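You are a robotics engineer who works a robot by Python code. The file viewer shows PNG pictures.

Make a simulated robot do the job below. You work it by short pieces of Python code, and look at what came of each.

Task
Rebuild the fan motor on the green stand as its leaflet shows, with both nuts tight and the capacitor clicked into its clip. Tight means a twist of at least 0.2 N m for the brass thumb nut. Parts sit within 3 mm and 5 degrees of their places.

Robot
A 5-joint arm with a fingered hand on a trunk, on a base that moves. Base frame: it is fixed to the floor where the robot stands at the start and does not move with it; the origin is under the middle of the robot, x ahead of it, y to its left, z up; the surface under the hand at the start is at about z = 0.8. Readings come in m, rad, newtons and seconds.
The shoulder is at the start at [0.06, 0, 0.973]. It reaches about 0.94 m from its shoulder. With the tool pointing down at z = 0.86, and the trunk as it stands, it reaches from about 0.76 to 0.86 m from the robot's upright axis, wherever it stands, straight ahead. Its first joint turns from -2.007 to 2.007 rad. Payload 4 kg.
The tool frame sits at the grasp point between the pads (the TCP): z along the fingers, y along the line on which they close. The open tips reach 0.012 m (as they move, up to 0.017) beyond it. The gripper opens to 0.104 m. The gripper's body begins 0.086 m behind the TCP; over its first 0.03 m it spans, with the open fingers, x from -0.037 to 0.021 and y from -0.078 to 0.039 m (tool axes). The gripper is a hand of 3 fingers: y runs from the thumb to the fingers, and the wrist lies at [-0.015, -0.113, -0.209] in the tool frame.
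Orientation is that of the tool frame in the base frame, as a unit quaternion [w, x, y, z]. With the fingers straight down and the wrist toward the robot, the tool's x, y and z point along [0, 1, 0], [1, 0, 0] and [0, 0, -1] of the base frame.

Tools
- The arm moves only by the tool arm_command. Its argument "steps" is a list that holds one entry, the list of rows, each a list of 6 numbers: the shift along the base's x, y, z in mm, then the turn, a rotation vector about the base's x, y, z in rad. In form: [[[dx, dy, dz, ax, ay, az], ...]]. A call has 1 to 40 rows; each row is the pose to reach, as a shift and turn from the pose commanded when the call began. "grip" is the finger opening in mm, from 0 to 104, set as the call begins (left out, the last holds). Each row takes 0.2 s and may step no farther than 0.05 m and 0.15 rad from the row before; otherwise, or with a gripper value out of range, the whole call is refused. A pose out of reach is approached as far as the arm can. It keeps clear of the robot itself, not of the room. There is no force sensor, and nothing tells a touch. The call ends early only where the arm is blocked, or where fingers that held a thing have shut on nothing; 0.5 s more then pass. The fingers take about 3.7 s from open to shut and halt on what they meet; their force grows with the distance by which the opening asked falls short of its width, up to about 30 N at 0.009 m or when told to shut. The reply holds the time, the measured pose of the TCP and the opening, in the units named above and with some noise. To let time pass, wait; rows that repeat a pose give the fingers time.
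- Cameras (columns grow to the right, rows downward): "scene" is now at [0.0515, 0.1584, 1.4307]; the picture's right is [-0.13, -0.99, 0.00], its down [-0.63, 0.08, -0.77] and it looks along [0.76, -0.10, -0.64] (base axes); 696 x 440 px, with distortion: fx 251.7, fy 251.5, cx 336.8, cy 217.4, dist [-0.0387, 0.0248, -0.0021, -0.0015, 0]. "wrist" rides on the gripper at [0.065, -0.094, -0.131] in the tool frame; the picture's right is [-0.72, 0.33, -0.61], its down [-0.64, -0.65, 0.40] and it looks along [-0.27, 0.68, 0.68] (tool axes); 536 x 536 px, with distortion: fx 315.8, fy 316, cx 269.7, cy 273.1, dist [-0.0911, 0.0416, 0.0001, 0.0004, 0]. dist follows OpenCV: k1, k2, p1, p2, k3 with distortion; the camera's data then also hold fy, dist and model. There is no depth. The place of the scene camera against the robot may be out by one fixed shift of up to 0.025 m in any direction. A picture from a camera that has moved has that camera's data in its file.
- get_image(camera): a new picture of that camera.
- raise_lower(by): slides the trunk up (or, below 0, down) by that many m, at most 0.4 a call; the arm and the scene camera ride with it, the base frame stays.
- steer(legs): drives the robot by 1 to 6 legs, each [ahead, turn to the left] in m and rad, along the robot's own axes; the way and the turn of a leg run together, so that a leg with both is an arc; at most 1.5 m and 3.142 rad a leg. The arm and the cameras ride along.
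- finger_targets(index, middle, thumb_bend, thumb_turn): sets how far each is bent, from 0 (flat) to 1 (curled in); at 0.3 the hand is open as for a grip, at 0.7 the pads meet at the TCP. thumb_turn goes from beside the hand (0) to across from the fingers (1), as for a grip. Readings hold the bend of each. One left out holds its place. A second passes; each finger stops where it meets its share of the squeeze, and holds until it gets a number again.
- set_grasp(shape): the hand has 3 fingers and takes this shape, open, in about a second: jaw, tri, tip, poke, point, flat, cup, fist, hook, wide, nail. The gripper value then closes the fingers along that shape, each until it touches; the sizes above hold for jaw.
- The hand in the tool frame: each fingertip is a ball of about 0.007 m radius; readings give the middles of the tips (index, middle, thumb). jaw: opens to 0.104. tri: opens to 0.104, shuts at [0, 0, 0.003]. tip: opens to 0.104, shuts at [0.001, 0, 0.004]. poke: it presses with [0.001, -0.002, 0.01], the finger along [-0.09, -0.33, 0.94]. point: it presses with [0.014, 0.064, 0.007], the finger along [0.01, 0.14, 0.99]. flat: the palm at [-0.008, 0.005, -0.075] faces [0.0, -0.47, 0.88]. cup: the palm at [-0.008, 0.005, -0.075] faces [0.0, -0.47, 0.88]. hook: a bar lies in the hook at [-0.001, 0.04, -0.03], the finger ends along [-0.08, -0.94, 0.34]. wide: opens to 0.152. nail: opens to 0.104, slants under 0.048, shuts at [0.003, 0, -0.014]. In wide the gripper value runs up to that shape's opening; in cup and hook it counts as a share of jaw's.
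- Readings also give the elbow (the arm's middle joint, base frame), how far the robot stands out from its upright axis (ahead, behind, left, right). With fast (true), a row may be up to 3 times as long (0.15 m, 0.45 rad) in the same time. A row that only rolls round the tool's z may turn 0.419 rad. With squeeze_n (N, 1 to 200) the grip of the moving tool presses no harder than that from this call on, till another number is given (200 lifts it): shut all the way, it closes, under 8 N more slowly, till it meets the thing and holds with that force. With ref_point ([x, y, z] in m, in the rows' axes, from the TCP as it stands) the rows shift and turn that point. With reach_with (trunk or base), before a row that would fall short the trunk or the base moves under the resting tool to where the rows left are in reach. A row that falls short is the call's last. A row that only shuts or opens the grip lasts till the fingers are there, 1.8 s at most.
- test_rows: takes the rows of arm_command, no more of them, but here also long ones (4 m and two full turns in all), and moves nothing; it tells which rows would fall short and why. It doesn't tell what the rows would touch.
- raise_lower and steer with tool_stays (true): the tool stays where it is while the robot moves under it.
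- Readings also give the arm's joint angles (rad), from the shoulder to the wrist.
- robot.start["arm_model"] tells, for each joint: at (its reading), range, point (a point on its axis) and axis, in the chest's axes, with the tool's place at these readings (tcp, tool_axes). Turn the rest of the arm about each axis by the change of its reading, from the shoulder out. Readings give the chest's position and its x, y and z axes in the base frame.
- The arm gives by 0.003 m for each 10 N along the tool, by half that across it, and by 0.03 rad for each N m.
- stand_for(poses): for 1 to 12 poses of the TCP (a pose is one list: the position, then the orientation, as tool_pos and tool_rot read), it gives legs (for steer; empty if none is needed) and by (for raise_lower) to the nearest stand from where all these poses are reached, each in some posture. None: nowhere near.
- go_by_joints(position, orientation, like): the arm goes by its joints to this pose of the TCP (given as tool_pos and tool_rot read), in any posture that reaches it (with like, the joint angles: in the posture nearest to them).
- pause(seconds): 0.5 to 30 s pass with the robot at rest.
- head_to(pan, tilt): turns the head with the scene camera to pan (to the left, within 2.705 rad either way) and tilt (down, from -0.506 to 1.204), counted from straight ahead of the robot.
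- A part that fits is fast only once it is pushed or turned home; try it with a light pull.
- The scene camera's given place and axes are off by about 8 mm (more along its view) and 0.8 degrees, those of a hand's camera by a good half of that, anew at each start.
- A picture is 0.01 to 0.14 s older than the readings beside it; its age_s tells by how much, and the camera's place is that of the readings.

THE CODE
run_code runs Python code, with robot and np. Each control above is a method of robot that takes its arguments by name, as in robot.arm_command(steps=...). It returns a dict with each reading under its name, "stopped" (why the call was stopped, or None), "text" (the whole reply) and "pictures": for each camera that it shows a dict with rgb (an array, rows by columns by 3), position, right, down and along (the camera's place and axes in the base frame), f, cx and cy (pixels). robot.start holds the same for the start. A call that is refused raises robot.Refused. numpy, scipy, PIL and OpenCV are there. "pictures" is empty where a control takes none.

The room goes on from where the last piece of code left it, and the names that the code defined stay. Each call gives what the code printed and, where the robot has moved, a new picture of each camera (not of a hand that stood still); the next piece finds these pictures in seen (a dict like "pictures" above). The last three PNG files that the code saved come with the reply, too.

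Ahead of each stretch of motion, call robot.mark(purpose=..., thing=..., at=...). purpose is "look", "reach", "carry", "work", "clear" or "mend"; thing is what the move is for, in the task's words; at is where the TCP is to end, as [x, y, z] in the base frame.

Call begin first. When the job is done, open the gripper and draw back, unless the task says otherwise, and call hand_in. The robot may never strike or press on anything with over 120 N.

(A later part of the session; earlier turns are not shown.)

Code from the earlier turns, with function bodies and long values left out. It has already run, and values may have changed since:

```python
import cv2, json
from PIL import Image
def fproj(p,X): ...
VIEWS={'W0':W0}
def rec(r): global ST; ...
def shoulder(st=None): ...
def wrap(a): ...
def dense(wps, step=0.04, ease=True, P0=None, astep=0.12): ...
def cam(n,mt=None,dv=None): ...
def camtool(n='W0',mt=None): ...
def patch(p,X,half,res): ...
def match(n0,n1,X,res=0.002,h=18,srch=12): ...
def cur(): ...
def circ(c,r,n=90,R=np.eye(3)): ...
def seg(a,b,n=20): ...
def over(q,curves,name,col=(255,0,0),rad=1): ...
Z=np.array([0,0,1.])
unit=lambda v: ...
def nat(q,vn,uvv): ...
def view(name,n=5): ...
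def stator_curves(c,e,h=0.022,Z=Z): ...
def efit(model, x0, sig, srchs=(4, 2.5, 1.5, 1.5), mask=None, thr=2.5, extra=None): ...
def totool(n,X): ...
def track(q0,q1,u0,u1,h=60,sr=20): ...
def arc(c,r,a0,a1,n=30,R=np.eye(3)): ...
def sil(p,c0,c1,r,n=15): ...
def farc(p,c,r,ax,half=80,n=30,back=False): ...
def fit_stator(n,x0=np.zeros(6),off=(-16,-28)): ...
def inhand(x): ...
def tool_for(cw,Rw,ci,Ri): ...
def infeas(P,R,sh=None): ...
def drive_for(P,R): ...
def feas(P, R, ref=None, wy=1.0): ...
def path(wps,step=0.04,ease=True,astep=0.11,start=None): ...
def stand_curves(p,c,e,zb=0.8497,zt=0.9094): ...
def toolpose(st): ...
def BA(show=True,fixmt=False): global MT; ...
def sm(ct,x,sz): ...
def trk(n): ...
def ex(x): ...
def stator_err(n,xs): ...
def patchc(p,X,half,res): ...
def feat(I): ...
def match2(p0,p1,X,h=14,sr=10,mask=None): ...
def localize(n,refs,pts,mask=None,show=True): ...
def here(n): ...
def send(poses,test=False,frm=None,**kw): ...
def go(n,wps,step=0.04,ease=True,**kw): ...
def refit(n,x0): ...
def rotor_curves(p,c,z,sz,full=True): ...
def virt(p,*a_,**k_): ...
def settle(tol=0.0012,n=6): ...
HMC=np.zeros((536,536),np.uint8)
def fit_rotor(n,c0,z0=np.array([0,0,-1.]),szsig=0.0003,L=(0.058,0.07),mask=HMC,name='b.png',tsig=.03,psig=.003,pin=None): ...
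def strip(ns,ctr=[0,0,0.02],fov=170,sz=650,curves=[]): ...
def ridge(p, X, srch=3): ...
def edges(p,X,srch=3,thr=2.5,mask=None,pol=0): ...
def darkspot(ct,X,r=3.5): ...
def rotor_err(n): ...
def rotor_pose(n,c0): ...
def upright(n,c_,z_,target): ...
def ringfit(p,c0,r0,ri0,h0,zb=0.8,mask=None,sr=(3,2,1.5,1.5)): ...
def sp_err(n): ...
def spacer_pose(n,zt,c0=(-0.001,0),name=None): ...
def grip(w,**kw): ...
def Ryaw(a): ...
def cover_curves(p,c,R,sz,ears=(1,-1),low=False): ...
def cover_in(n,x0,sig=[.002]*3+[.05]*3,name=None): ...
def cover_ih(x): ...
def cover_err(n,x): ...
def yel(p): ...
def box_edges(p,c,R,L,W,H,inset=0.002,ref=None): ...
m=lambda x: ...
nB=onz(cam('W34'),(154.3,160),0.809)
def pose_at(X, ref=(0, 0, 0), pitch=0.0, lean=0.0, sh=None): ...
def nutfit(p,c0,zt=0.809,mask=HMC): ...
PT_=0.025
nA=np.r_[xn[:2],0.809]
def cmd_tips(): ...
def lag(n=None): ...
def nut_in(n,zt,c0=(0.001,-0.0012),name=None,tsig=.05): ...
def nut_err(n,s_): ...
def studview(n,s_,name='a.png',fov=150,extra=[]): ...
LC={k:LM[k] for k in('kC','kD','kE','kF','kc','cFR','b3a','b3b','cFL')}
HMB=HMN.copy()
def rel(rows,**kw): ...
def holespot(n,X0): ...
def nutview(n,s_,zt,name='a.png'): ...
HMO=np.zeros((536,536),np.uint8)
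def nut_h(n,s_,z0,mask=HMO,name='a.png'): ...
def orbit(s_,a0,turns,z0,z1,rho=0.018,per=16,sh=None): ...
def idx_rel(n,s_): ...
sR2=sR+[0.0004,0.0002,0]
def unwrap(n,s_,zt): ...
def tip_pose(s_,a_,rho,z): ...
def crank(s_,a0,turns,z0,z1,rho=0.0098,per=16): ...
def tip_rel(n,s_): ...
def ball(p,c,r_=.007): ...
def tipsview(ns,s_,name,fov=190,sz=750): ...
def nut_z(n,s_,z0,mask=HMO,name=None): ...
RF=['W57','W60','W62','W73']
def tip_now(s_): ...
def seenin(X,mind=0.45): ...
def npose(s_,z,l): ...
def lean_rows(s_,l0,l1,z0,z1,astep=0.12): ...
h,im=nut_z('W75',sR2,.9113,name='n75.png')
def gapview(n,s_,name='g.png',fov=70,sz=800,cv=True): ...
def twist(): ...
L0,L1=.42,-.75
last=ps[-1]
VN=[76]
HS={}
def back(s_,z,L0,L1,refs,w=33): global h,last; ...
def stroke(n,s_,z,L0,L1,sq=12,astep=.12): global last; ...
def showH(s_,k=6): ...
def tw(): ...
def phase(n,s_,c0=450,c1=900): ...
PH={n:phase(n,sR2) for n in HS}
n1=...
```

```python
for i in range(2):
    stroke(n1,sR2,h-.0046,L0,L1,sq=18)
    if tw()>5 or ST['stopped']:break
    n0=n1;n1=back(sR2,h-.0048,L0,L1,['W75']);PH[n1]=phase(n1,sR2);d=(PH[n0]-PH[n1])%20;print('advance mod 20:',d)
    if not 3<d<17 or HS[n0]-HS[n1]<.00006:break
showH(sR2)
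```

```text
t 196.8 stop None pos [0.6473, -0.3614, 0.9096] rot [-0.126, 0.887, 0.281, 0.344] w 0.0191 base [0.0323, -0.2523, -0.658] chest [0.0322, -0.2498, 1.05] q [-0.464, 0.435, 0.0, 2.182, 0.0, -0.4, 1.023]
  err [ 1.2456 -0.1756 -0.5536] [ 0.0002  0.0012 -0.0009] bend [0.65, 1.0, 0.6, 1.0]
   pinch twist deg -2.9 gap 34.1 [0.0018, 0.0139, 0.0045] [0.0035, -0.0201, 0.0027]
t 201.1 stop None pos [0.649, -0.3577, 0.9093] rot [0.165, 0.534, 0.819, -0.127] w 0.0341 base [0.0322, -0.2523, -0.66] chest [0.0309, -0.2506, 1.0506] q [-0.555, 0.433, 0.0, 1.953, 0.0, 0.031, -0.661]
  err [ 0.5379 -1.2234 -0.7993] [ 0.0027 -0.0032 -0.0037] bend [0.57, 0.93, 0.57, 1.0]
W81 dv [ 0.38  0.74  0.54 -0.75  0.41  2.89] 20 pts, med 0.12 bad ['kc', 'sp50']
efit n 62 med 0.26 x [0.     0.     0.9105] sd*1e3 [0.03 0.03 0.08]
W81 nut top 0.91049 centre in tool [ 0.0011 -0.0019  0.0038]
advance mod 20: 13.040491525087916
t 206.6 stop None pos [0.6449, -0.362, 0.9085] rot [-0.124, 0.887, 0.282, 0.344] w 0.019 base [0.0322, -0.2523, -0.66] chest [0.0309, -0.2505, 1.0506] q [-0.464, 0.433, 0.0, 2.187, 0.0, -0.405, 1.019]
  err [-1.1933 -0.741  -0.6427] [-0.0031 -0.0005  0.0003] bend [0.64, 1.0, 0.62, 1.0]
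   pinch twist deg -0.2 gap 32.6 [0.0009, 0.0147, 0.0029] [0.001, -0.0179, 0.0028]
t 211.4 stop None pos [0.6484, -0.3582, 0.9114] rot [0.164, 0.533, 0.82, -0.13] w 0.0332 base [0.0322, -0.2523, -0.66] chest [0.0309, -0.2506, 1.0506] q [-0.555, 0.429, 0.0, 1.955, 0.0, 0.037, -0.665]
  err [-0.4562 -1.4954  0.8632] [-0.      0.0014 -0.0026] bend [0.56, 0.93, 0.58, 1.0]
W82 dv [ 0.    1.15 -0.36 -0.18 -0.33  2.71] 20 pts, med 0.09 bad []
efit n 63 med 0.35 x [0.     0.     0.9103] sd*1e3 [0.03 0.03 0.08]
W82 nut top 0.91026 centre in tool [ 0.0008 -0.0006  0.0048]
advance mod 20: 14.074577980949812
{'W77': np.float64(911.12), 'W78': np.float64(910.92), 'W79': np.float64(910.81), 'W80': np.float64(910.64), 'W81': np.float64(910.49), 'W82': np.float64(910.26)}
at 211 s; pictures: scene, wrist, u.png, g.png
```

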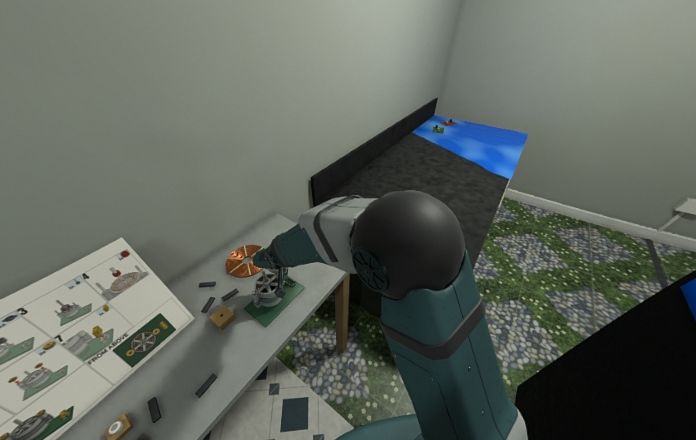

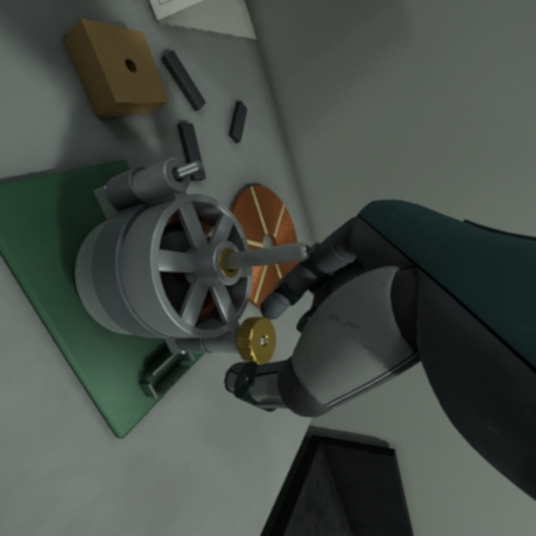

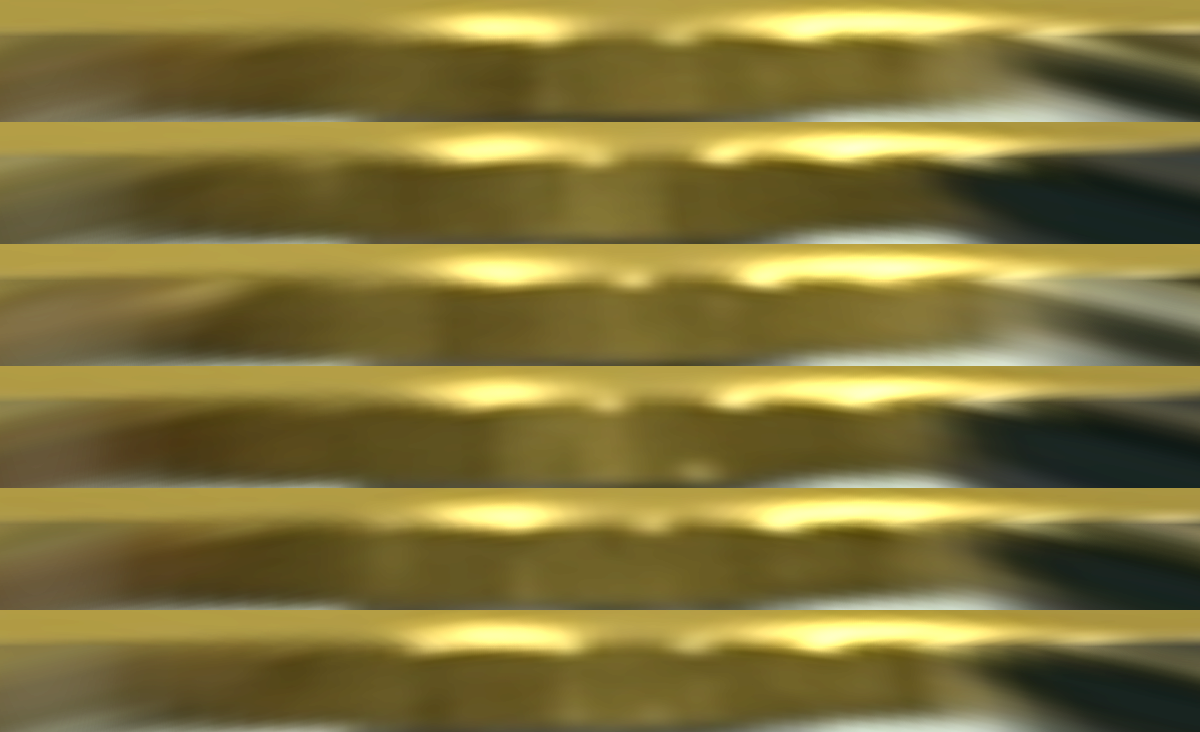

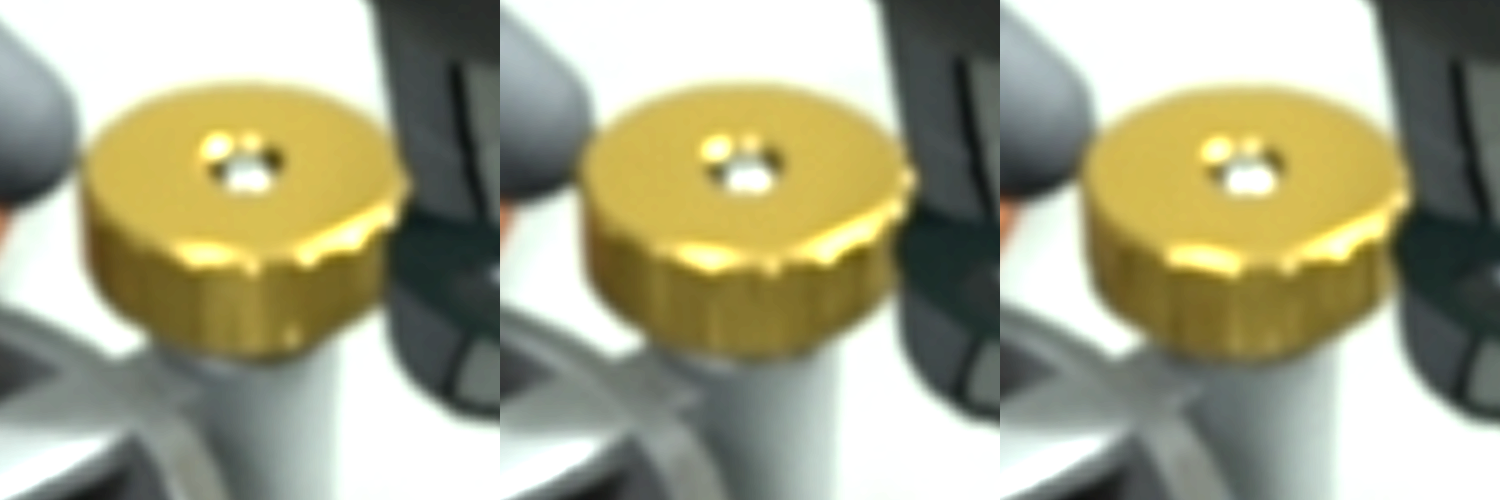

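```python
def nutfull(p,c0,u_,fix,sig,mask):
    py=yel(p)
    def m(x):
        c=c0+x[:3];r_=x[3];t=x[4]
        return [(py,farc(p,c,r_,u_,95,50,True)),(py,farc(p,c-t*u_,r_,u_,80,46))]+[(py,k) for k in sil(p,c-.001*u_,c-(t-.001)*u_,r_+.0003,8)]
    x=efit(m,[0,0,0]+list(fix),sig,srchs=(6,4,2.5,2,2),mask=mask,thr=8)
    a=virt(p,fproj(p,c0-.004*u_)[0],70,520,gain=1.0);a2=dict(a);im=np.array(over(a,[k for _,k in m(x)],None))
    y=a['rgb'].astype(float);y=np.clip((y[...,0]+y[...,1])/2-y[...,2],0,None);y=np.clip(y*4,0,255).astype(np.uint8)
    return x,np.vstack([im,np.dstack([y]*3)])
ims=[];rs=[]
for n,z in (('W62',.9128),('W73',.9113),('W75',.9112),('W82',.9103)):
    x,im=nutfull(cam(n),np.r_[sR2[:2],z],Z,[.0123,.0083],[.0002,.0002,.002,.002,.002],HMO);rs.append(x[3:]);ims.append(im)
rs=np.mean(rs[:2],0);print(rs)
for n in ('W52','W53','W54','W55'):
    p=cam(n);x,im=nutfull(p,np.r_[nA[:2],.810],Z,rs,[.01,.01,.01,.00001,.00001],HMC)
    c=np.r_[nA[:2],.810]+x[:3];print(n,c,totool(n,c),p['P'],VIEWS[n]['st']['fingertips'])
    if n=='W54':ims.append(im)
for n in ('W33','W34','W35','W36'):
    p=cam(n);x,im=nutfull(p,np.r_[nB[:2],.809],Z,rs,[.01,.01,.01,.00001,.00001],HMC);print(n,np.r_[nB[:2],.809]+x[:3],p['P'])
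Image.fromarray(np.hstack(ims[2:5])).save('nf.png');print(nA)
```

```text
efit n 76 med 0.14 x [ 0.0002  0.0002 -0.0003  0.0118  0.0084] sd*1e3 [0.24 0.21 0.39 0.08 0.33]
efit n 84 med 0.14 x [0.0003 0.0003 0.0002 0.012  0.0086] sd*1e3 [0.32 0.3  0.59 0.14 0.44]
efit n 91 med 0.32 x [0.0001 0.0004 0.0005 0.0117 0.0089] sd*1e3 [0.24 0.16 0.21 0.1  0.24]
efit n 95 med 0.31 x [0.0001 0.0003 0.0002 0.012  0.0086] sd*1e3 [0.23 0.15 0.21 0.1  0.24]
[0.0119 0.0085]
efit n 70 med 0.15 x [-0.0037 -0.0014  0.0043  0.0119  0.0085] sd*1e3 [0.5  0.23 0.8  0.01 0.01]
W52 [0.498  0.2773 0.8143] [ 0.0036 -0.0033  0.0186] [0.5025 0.2772 0.833 ] [[0.0002, 0.0267, 0.0034], [-0.009, -0.0042, -0.0466], [0.0005, -0.0272, 0.0035]]
efit n 32 med 0.11 x [-0.0044 -0.0018  0.0057  0.0119  0.0085] sd*1e3 [4.29 1.85 6.04 0.01 0.01]
W53 [0.4974 0.2769 0.8157] [ 0.0031 -0.0039 -0.003 ] [0.5023 0.2781 0.8127] [[-0.0002, 0.0239, 0.0037], [-0.009, -0.0042, -0.0466], [0.0006, -0.0249, 0.0028]]
efit n 31 med 0.14 x [-0.0059 -0.0023  0.0082  0.0119  0.0085] sd*1e3 [4.54 1.94 6.42 0.01 0.01]
W54 [0.4959 0.2764 0.8182] [ 0.0039 -0.0057 -0.0055] [0.5026 0.2786 0.8128] [[-0.0002, 0.0239, 0.0037], [-0.009, -0.0042, -0.0466], [0.0006, -0.0249, 0.0028]]
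efit n 31 med 0.19 x [-0.0085 -0.0041  0.0097  0.0119  0.0085] sd*1e3 [4.82 2.04 6.83 0.01 0.01]
W55 [0.4933 0.2746 0.8197] [ 0.0045 -0.0075 -0.0077] [0.5016 0.2779 0.8122] [[0.0013, 0.0145, 0.0042], [-0.0091, -0.0039, -0.0485], [0.0, -0.0195, 0.0027]]
efit n 112 med 0.15 x [-0.0052 -0.0026  0.0063  0.0119  0.0085] sd*1e3 [0.41 0.22 0.52 0.01 0.01]
W33 [0.5805 0.2926 0.8153] [0.5486 0.1708 0.8436]
efit n 112 med 0.36 x [-0.0074 -0.0036  0.0067  0.0119  0.0085] sd*1e3 [0.41 0.2  0.42 0.01 0.01]
W34 [0.5783 0.2917 0.8157] [0.5528 0.1824 0.8109]
efit n 112 med 0.32 x [-0.0074 -0.0022  0.0069  0.0119  0.0085] sd*1e3 [0.4  0.19 0.41 0.01 0.01]
W35 [0.5783 0.293  0.8159] [0.5519 0.1839 0.8108]
efit n 112 med 0.15 x [-0.006  -0.0018  0.006   0.0119  0.0085] sd*1e3 [0.41 0.2  0.49 0.01 0.01]
W36 [0.5798 0.2935 0.815 ] [0.5507 0.1832 0.8345]
[0.5018 0.2787 0.809 ]
at 211 s; pictures: nf.png
```

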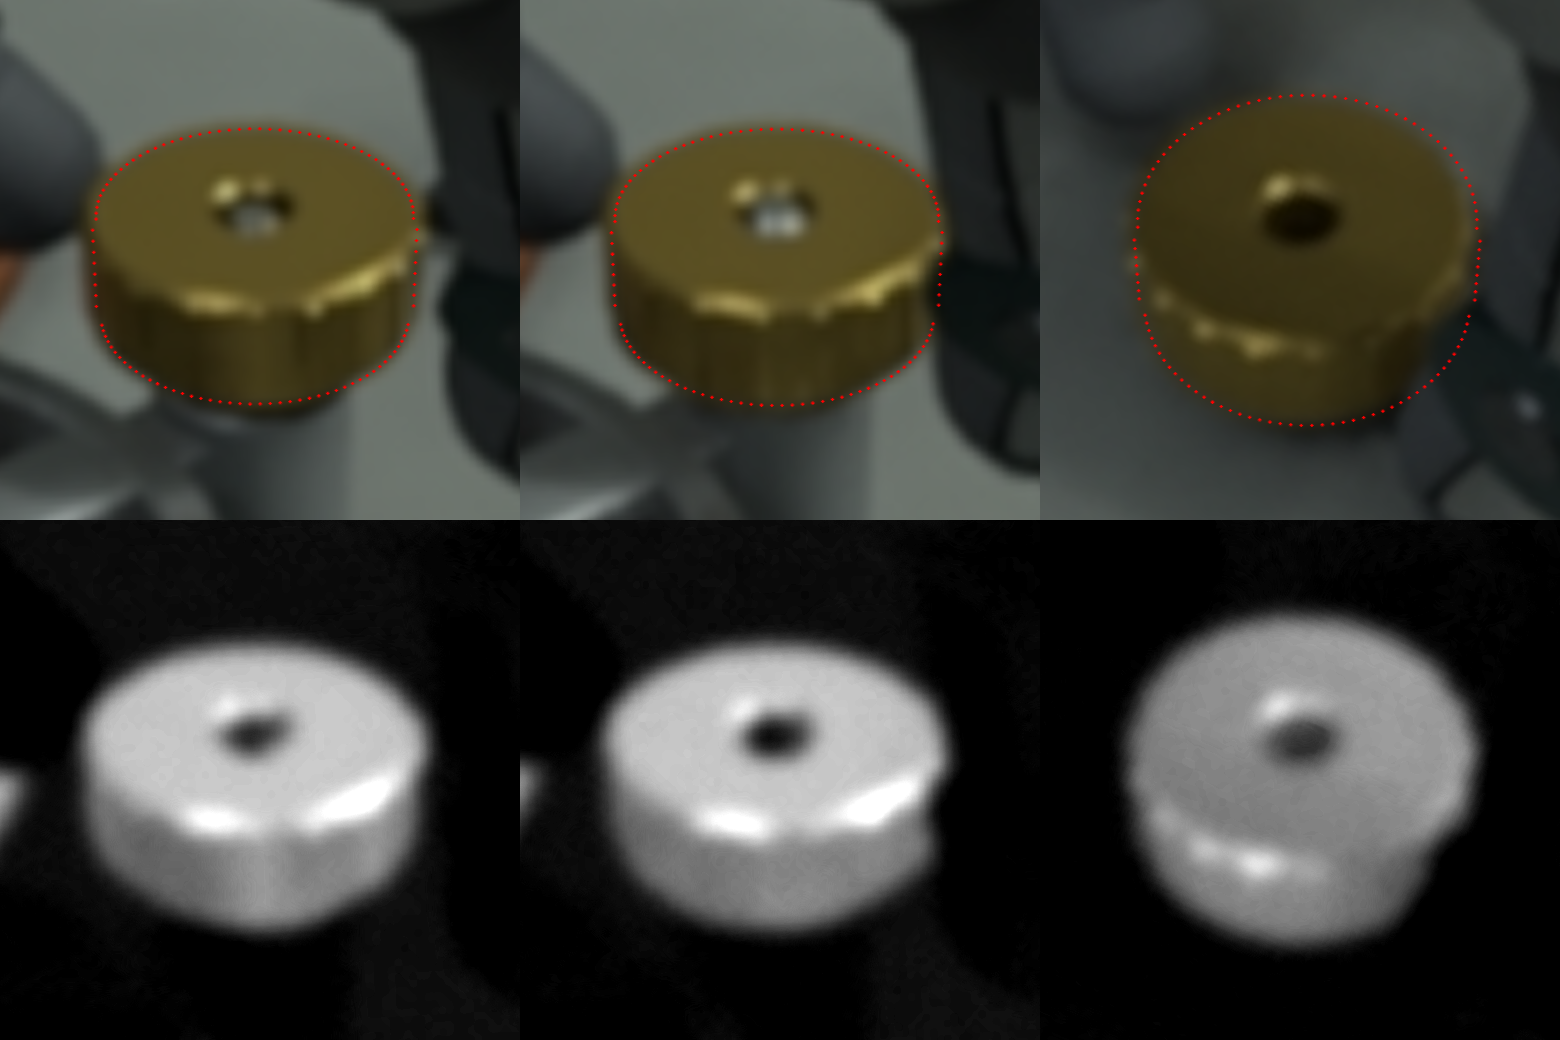

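```python
for i in range(3):
    stroke(n1,sR2,h-.0046,L0,L1,sq=18,astep=.13)
    if tw()>5 or ST['stopped']:break
    n0=n1;n1=back(sR2,h-.0048,L0,L1,['W75']);PH[n1]=phase(n1,sR2);d=(PH[n0]-PH[n1])%20;print('advance mod 20:',d)
    if not 3<d<17 or HS[n0]-HS[n1]<.00006:break
showH(sR2)
```

```text
t 216.1 stop None pos [0.6449, -0.3616, 0.9076] rot [-0.125, 0.886, 0.281, 0.347] w 0.0189 base [0.0322, -0.2523, -0.658] chest [0.0308, -0.2504, 1.0506] q [-0.466, 0.435, 0.0, 2.189, 0.0, -0.412, 1.023]
  err [-1.1709  0.1012 -1.0959] [-0.0001 -0.0046 -0.0002] bend [0.64, 1.0, 0.63, 1.0]
   pinch twist deg -0.7 gap 32.7 [0.0019, 0.0148, 0.0029] [0.0023, -0.0179, 0.0032]
t 220.4 stop None pos [0.6482, -0.3576, 0.9091] rot [0.166, 0.532, 0.82, -0.13] w 0.0345 base [0.0322, -0.2523, -0.66] chest [0.031, -0.2506, 1.0506] q [-0.557, 0.433, 0.0, 1.953, 0.0, 0.031, -0.665]
  err [ 0.2142 -0.7234 -0.515 ] [-0.001  -0.0022 -0.0004] bend [0.57, 0.93, 0.57, 1.0]
W83 dv [ 0.54  0.41 -0.16  0.51  1.96  1.58] 20 pts, med 0.12 bad ['kc']
efit n 59 med 0.31 x [0.     0.     0.9101] sd*1e3 [0.03 0.03 0.08]
W83 nut top 0.91013 centre in tool [ 0.0007 -0.0018  0.0035]
advance mod 20: 5.025364271728374
t 225.2 stop None pos [0.6453, -0.3622, 0.9084] rot [-0.124, 0.885, 0.281, 0.348] w 0.0194 base [0.0323, -0.2523, -0.658] chest [0.0313, -0.2504, 1.0506] q [-0.464, 0.433, 0.0, 2.19, 0.0, -0.415, 1.023]
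  err [-0.7002 -0.766  -0.0917] [-0.001  -0.0079 -0.0017] bend [0.64, 1.0, 0.62, 1.0]
   pinch twist deg -1.5 gap 33.9 [-0.0007, 0.0157, 0.0033] [0.0002, -0.0182, 0.0028]
t 229.5 stop None pos [0.6479, -0.3576, 0.9091] rot [0.165, 0.534, 0.82, -0.128] w 0.033 base [0.0322, -0.2523, -0.66] chest [0.0309, -0.2506, 1.0506] q [-0.557, 0.429, 0.0, 1.96, 0.0, 0.03, -0.663]
  err [-1.0157 -0.5836 -0.5621] [ 0.0015 -0.0013 -0.0022] bend [0.57, 0.93, 0.58, 1.0]
W84 dv [ 0.13  0.82  0.49 -0.85  0.66  3.02] 20 pts, med 0.15 bad ['kD', 'kc', 'sp41']
efit n 66 med 0.48 x [0.   0.   0.91] sd*1e3 [0.04 0.05 0.09]
W84 nut top 0.91003 centre in tool [-0.0001 -0.0005  0.0044]
advance mod 20: 2.1089442488242987
{'W79': np.float64(910.81), 'W80': np.float64(910.64), 'W81': np.float64(910.49), 'W82': np.float64(910.26), 'W83': np.float64(910.13), 'W84': np.float64(910.03)}
at 229 s; pictures: scene, wrist, u.png, g.png
```

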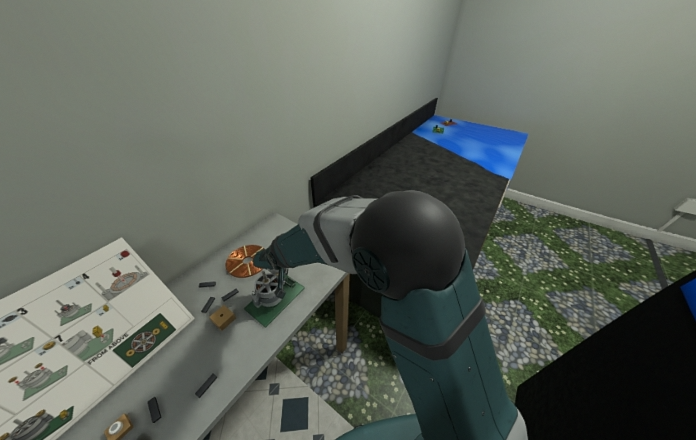

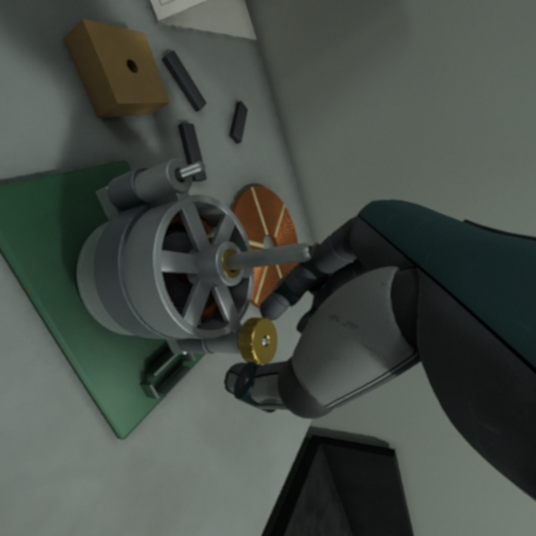

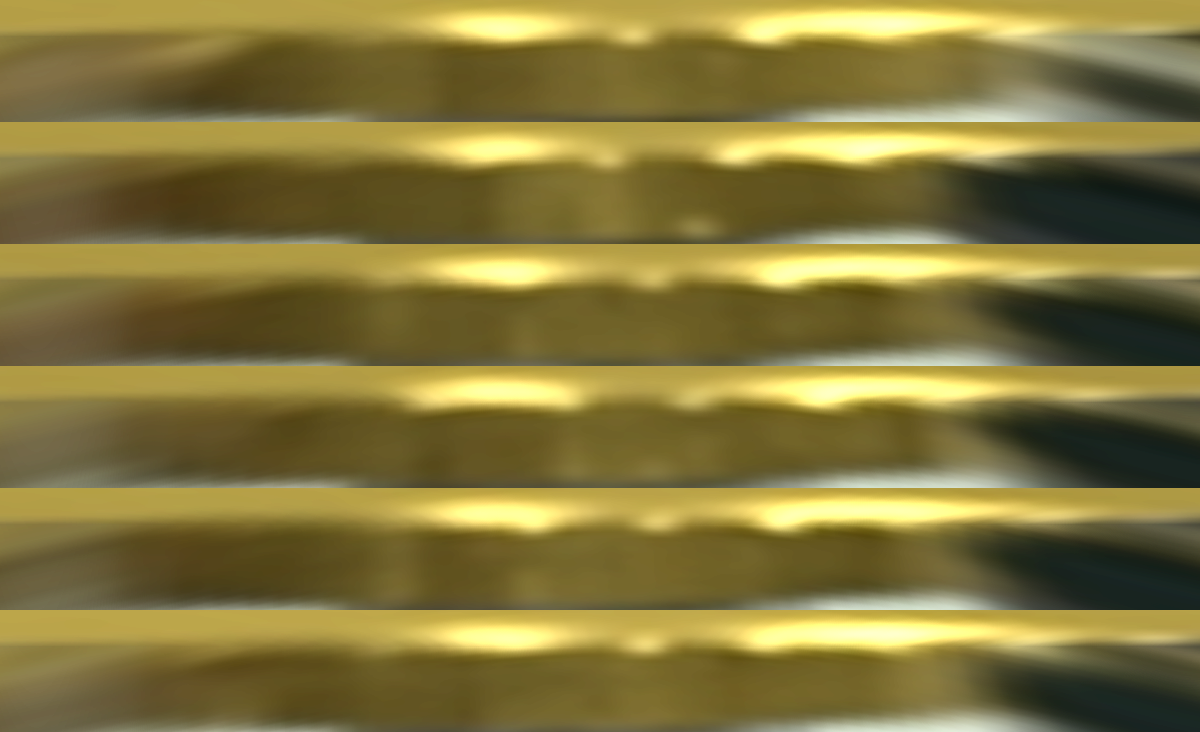

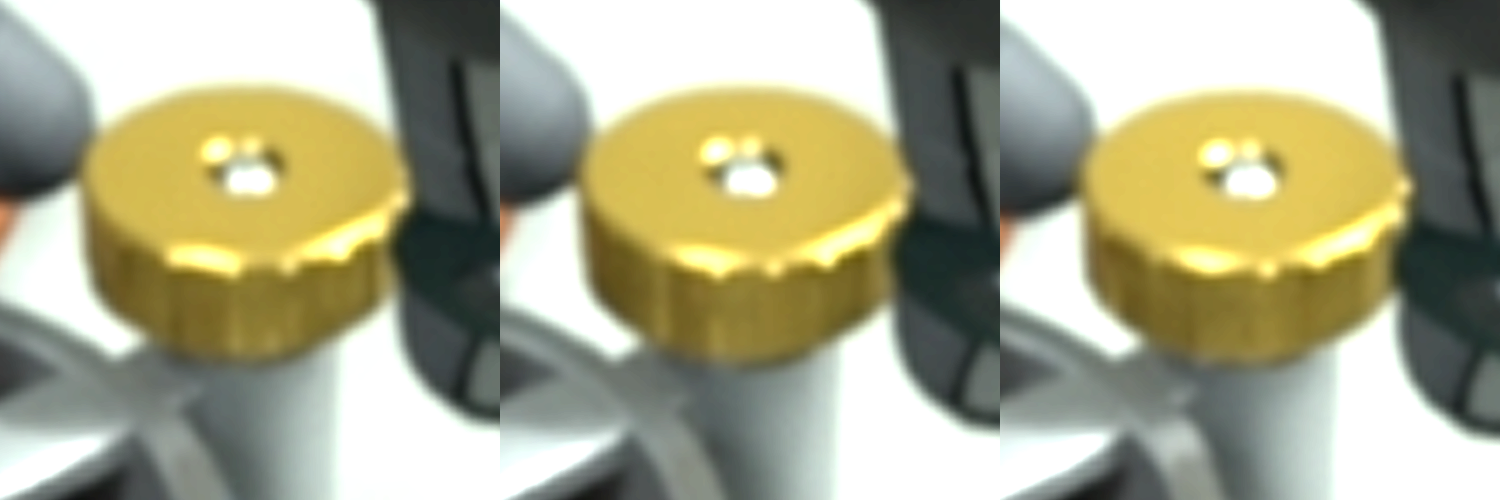

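```python
def nv(refs,mask=HMB,k=6):
    VN[0]+=1;n=f'W{VN[0]}';view(n,k);localize(n,refs,LC,mask=mask);return n
def pyaw(n):
    P,R=here(n);t=np.array(VIEWS[n]['st']['fingertips']);d=R@(t[0]-t[2]);e=R@np.array([.0005,.0347,.0016]);return np.degrees(np.arctan2(d[1],d[0])).round(1),np.degrees(np.arctan2(e[1],e[0])).round(1)
z=h-.0046;f=feas(*here(n1));ps=lean_rows(sR2,L0,.28,z,z,.12)
robot.mark(purpose='work',thing='brass thumb nut',at=[float(v) for v in npose(sR2,z,L1)[0]])
send([f]+ps,frm=f,grip=0,squeeze_n=18);last=ps[-1];twist()
n2=nv(['W75'],HMO);HS[n2]=h
print(pyaw(n1),pyaw(n2),phase(n1,sR2),phase(n2,sR2));showH(sR2,3)
```

```text
t 231.7 stop None pos [0.6475, -0.36, 0.9087] rot [0.098, 0.605, 0.783, -0.101] w 0.0199 base [0.0322, -0.2523, -0.66] chest [0.0307, -0.2508, 1.0505] q [-0.543, 0.449, 0.0, 1.899, 0.0, 0.136, -0.466]
  err [-1.4074 -1.5998 -1.4395] [ 0.001   0.0018 -0.0019] bend [0.64, 1.0, 0.62, 1.0]
   pinch twist deg 5.0 gap 33.4 [0.0021, 0.0151, 0.0026] [-0.0008, -0.0182, 0.0033]
W85 dv [ 0.93  1.67  1.2   0.39 -1.33  1.3 ] 16 pts, med 0.31 bad ['sp01', 'sp11', 'sp20', 'sp30', 'sp50']
(np.float64(24.9), np.float64(23.3)) (np.float64(19.5), np.float64(14.4)) -3.7753909747019656 -1.7738680045213349
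{'W83': np.float64(910.13), 'W84': np.float64(910.03), 'W85': np.float64(910.03)}
at 232 s; pictures: scene, wrist, u.png, g.png
```

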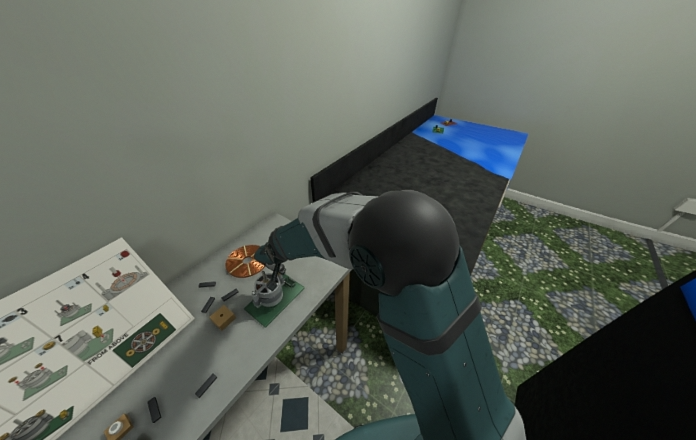

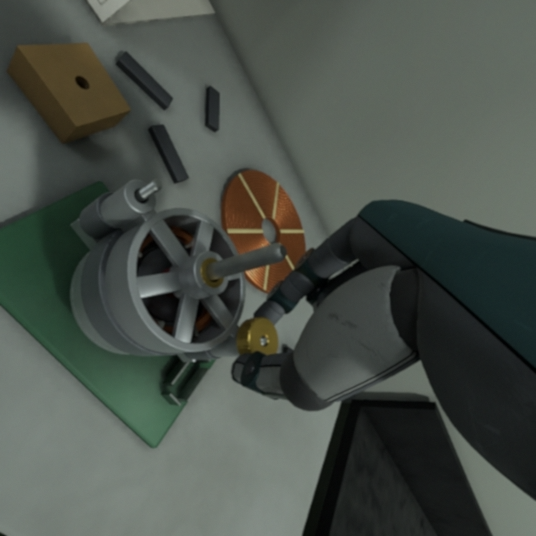

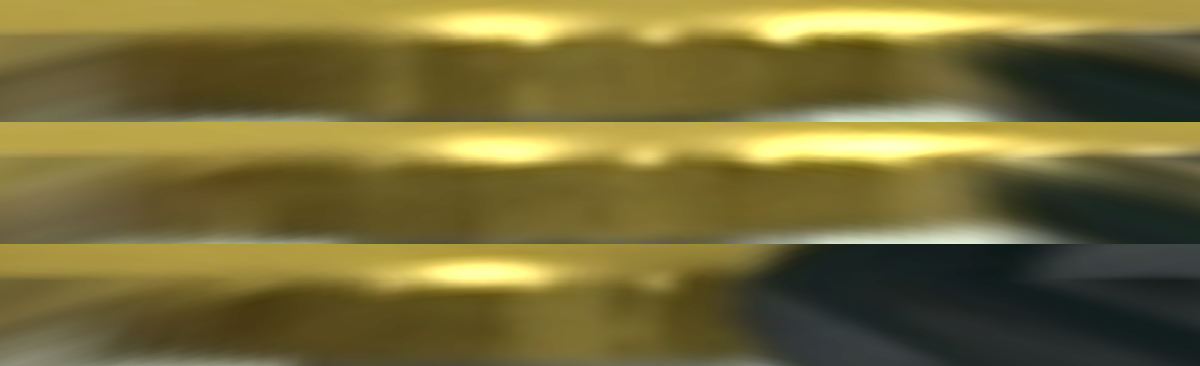

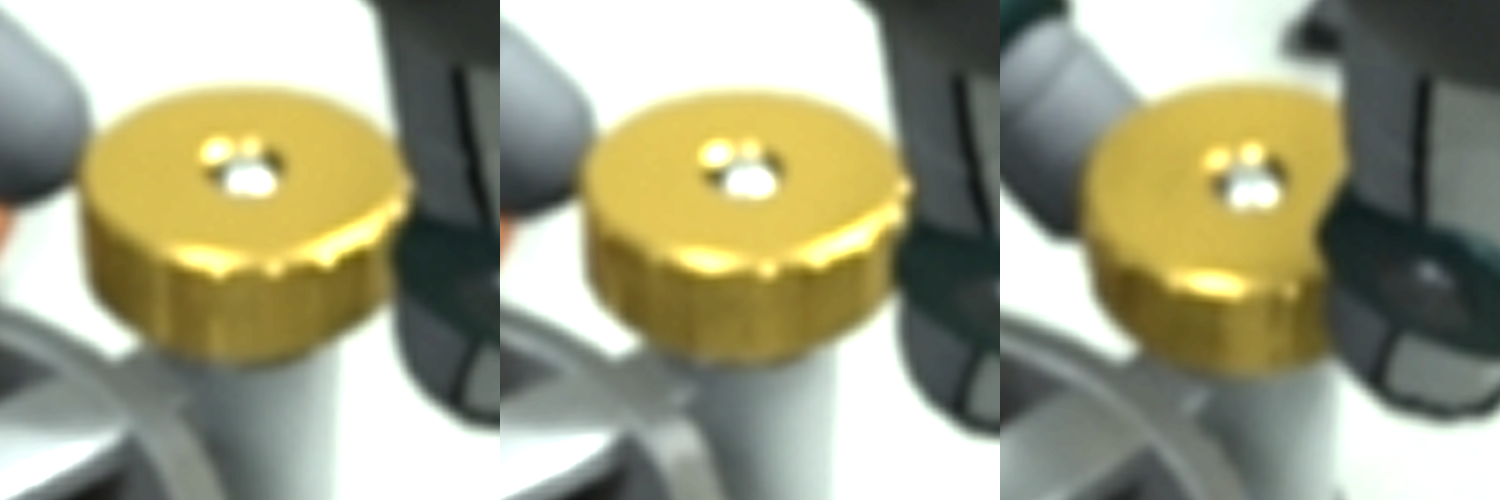

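```python
lc=.28
for l in (.16,.05):
    ps=lean_rows(sR2,lc,l,z,z,.12);send(ps,frm=last);last=ps[-1];lc=l;twist()
    n2=nv(['W75','W85','W62','W74'],HMO);HS[n2]=h;print(pyaw(n2),phase(n2,sR2,300,700))
showH(sR2,5)
```

```text
t 232.8 stop None pos [0.6478, -0.3581, 0.9099] rot [0.046, 0.671, 0.737, -0.07] w 0.0199 base [0.0322, -0.2523, -0.66] chest [0.0307, -0.2506, 1.0505] q [-0.529, 0.459, 0.0, 1.868, 0.0, 0.192, -0.281]
  err [-1.3889 -0.2493 -0.6652] [-0.0026  0.0017  0.0024] bend [0.64, 1.0, 0.62, 1.0]
   pinch twist deg 3.8 gap 33.4 [0.0021, 0.0151, 0.0026] [-0.0001, -0.0182, 0.0022]
W86 dv [ 1.05  0.13  0.47  0.77 -0.45  0.37] 20 pts, med 0.2 bad ['sp40', 'sp41', 'sp50']
(np.float64(8.9), np.float64(5.6)) 9.094267726457684
t 233.8 stop None pos [0.6479, -0.3592, 0.909] rot [0.003, 0.732, 0.68, -0.032] w 0.0196 base [0.0322, -0.2523, -0.66] chest [0.0307, -0.2508, 1.0506] q [-0.515, 0.463, 0.0, 1.857, 0.0, 0.215, -0.089]
  err [-1.1264 -0.7521 -0.8963] [-0.0006  0.0004 -0.0004] bend [0.64, 1.0, 0.62, 1.0]
   pinch twist deg -2.1 gap 32.2 [0.0011, 0.0146, 0.0031] [0.0023, -0.0176, 0.0026]
W87 dv [0.71 0.74 0.71 0.65 1.39 0.85] 21 pts, med 0.22 bad ['sp31', 'sp40', 'sp41', 'sp50']
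(np.float64(-6.4), np.float64(-3.5)) -6.392030808649434
{'W83': np.float64(910.13), 'W84': np.float64(910.03), 'W85': np.float64(910.03), 'W86': np.float64(910.03), 'W87': np.float64(910.03)}
at 234 s; pictures: scene, wrist, u.png, g.png
```

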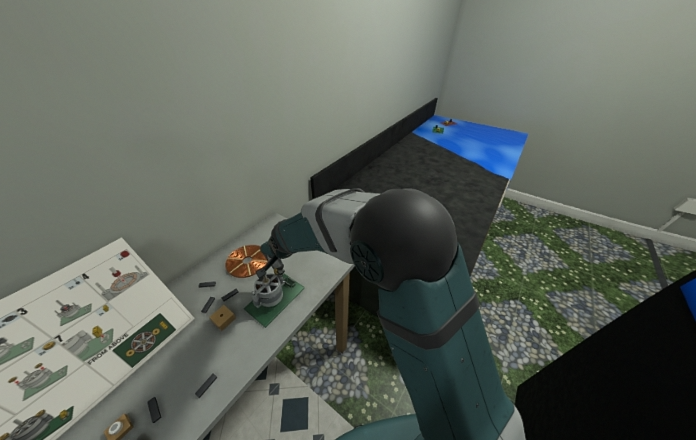

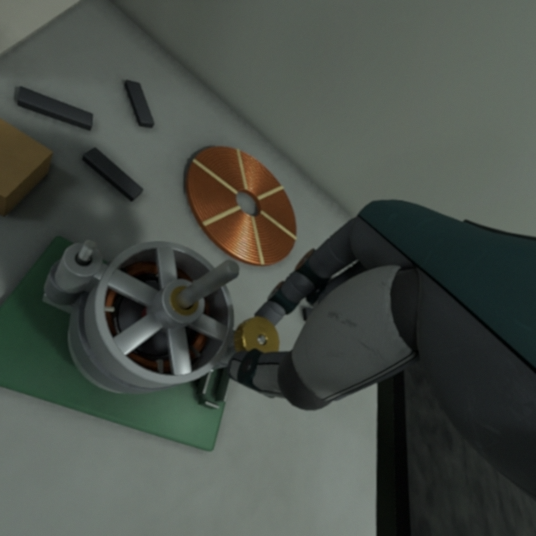

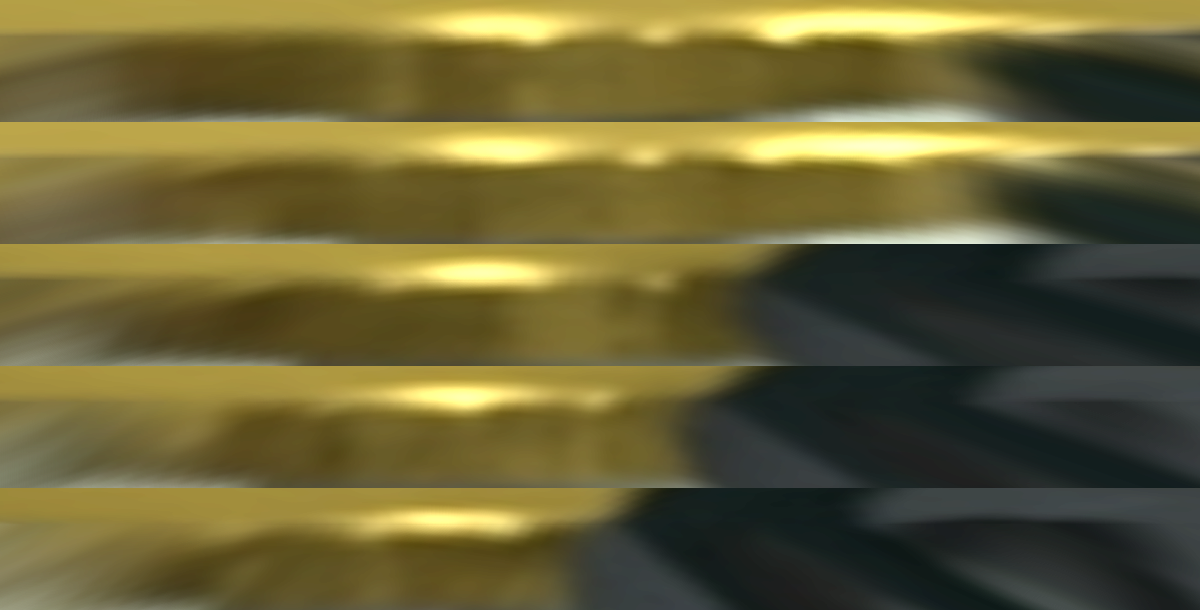

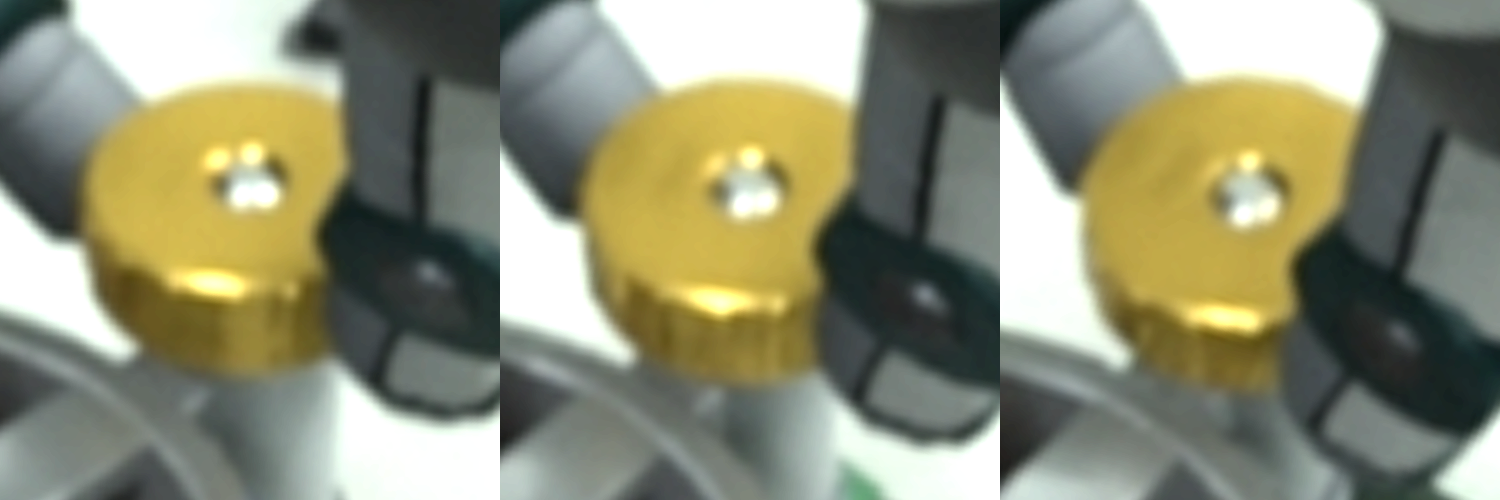

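```python
def twiddle_rows(s_,z0,z1,cycles,Rq=.0128,ang=38):
    t=np.array(ST['fingertips']);mid=(t[0]+t[2])/2;mid=np.array([.0003,mid[1]+.001,.0038]);D=np.linalg.norm(t[0]-t[2])/2
    th=np.radians(np.linspace(ang,-ang,5));half=[(Rq*np.sin(th[0])+.0005,-.002)]+[(Rq*np.sin(a),-(D-Rq*np.cos(a))) for a in th]
    pts=(half+[(-x,-y) for x,y in half])*cycles+[(.007,.001),(0,0)]
    return [pose_at(np.r_[s_[:2],z0+(z1-z0)*i/len(pts)],ref=mid-[x,y,0],pitch=PT_) for i,(x,y) in enumerate(pts)]
f=feas(*here(n2));grip(25)
ps=twiddle_rows(sR2,h-.0047,h-.0052,2)
robot.mark(purpose='work',thing='brass thumb nut',at=[float(v) for v in ps[-1][0]])
send(ps,frm=last);last=ps[-1];twist()
n1=nv(RF+['W87'],HMO);h,im=nut_z(n1,sR2,h-.0003,name='n88.png');print(h,totool(n1,np.r_[sR2[:2],h-.0045]));print(nut_z('W87',sR2,.91,mask=HMC)[0],nut_z(n1,sR2,h,mask=HMC)[0])
```

```text
t 234.5 stop None pos [0.6483, -0.3597, 0.9104] rot [0.003, 0.733, 0.68, -0.031] w 0.0242 base [0.0322, -0.2523, -0.658] chest [0.0308, -0.2506, 1.0506] q [-0.515, 0.463, 0.0, 1.855, 0.0, 0.216, -0.087]
   [[0.0018, 0.0172, 0.0034], [-0.0085, -0.0019, -0.059], [0.0008, -0.0212, 0.0031]] [0.62, 1.0, 0.61, 1.0]
t 240.2 stop None pos [0.6473, -0.3583, 0.9102] rot [0.007, 0.758, 0.652, 0.008] w 0.0236 base [0.0322, -0.2523, -0.658] chest [0.0307, -0.2503, 1.0506] q [-0.511, 0.443, 0.0, 1.916, 0.0, 0.115, 0.002]
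  err [-1.0617  0.8302  0.5909] [ 0.002   0.003  -0.0002] bend [0.61, 0.97, 0.61, 0.99]
   pinch twist deg -6.4 gap 36.7 [0.0013, 0.0181, 0.0036] [0.0054, -0.0184, 0.0028]
W88 dv [ 1.04  1.04 -0.15 -0.59  2.1   0.75] 20 pts, med 0.13 bad []
efit n 43 med 0.19 x [0.    0.    0.909] sd*1e3 [0.03 0.03 0.12]
0.9090164338658324 [-0.0015 -0.0007  0.0046]
efit n 22 med 0.22 x [-0.     -0.      0.9098] sd*1e3 [0.03 0.03 0.2 ]
efit n 19 med 0.13 x [-0.     -0.      0.9092] sd*1e3 [0.03 0.03 0.23]
0.9097786634304399 0.9092097165813844
at 240 s; pictures: scene, wrist, n88.png
```

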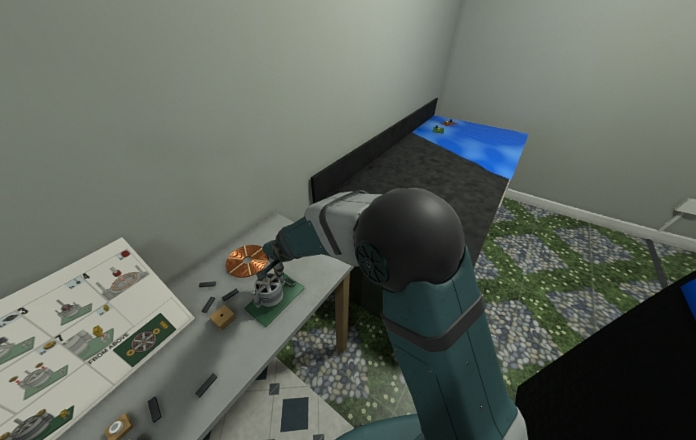

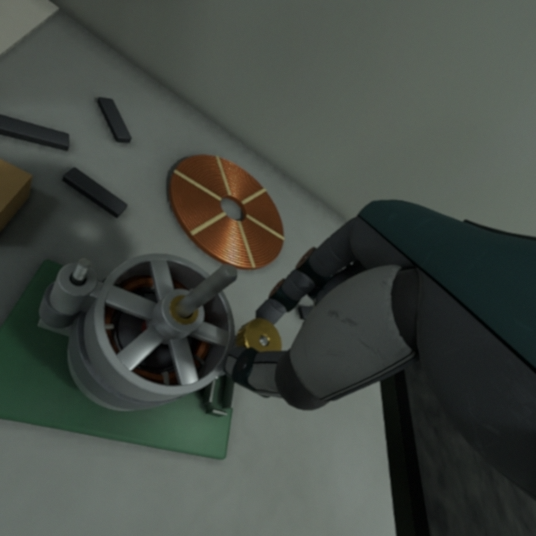

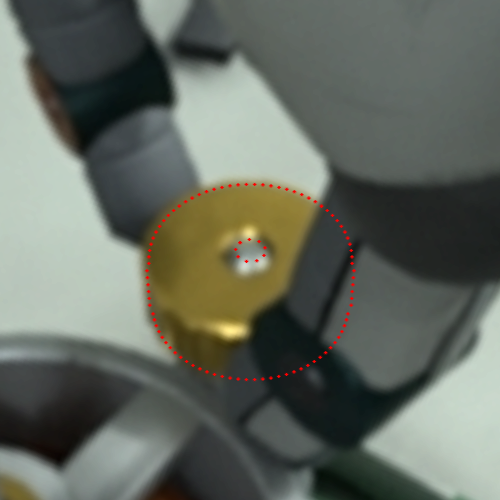

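```python
def twiddle(s_,z0,z1,cycles,w=30,Rq=.0125,ang=38,frm=None,end=None):
    global last
    mid=np.array([.0005,0.0,.0038]);D=(w+14.5)/2000
    th=np.radians(np.linspace(ang,-ang,5));half=[(Rq*np.sin(th[0])+.0005,-.002)]+[(Rq*np.sin(a),-(D-Rq*np.cos(a))) for a in th]
    pts=(half+[(-x,-y) for x,y in half])*cycles+[(.007,.002),(0,-.002)]
    ps=[pose_at(np.r_[s_[:2],z0+(z1-z0)*i/len(pts)],ref=mid-[x,y,0],pitch=PT_) for i,(x,y) in enumerate(pts)]+(end or [])
    robot.mark(purpose='work',thing='brass thumb nut',at=[float(v) for v in ps[-1][0]])
    send(ps,frm=frm or last,**({} if abs(ST['width']*1000-w)<2.5 else dict(grip=w)));last=ps[-1];twist()
h=.9092
twiddle(sR2,h-.0045,h-.005,2)
n1=nv(RF+['W87'],HMO);h,im=nut_z(n1,sR2,h-.0003,name='n89.png');print(h,totool(n1,np.r_[sR2[:2],h-.0045]));print(nut_z(n1,sR2,h,mask=HMC)[0])
```

```text
t 245.9 stop None pos [0.645, -0.359, 0.9083] rot [0.011, 0.758, 0.652, 0.01] w 0.0267 base [0.0323, -0.2523, -0.658] chest [0.0308, -0.2505, 1.0506] q [-0.508, 0.438, 0.0, 1.93, 0.0, 0.099, 0.0]
  err [-0.3168 -0.5639 -0.1335] [-0.0004 -0.0042 -0.0004] bend [0.58, 0.93, 0.61, 0.99]
   pinch twist deg -5.9 gap 38.1 [0.0009, 0.0208, 0.0041] [0.0048, -0.0171, 0.0029]
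W89 dv [-0.08  0.25  0.01 -0.45 -1.37  3.72] 21 pts, med 0.49 bad ['kF', 'sp20', 'sp21', 'sp30', 'sp41', 'sp51']
efit n 46 med 0.36 x [-0.     -0.0002  0.9085] sd*1e3 [0.04 0.18 0.25]
0.9084678095732631 [0.0009 0.0023 0.004 ]
efit n 22 med 0.49 x [-0.    -0.     0.909] sd*1e3 [0.04 0.04 0.21]
0.9090118653734786
at 246 s; pictures: scene, wrist, n89.png
```

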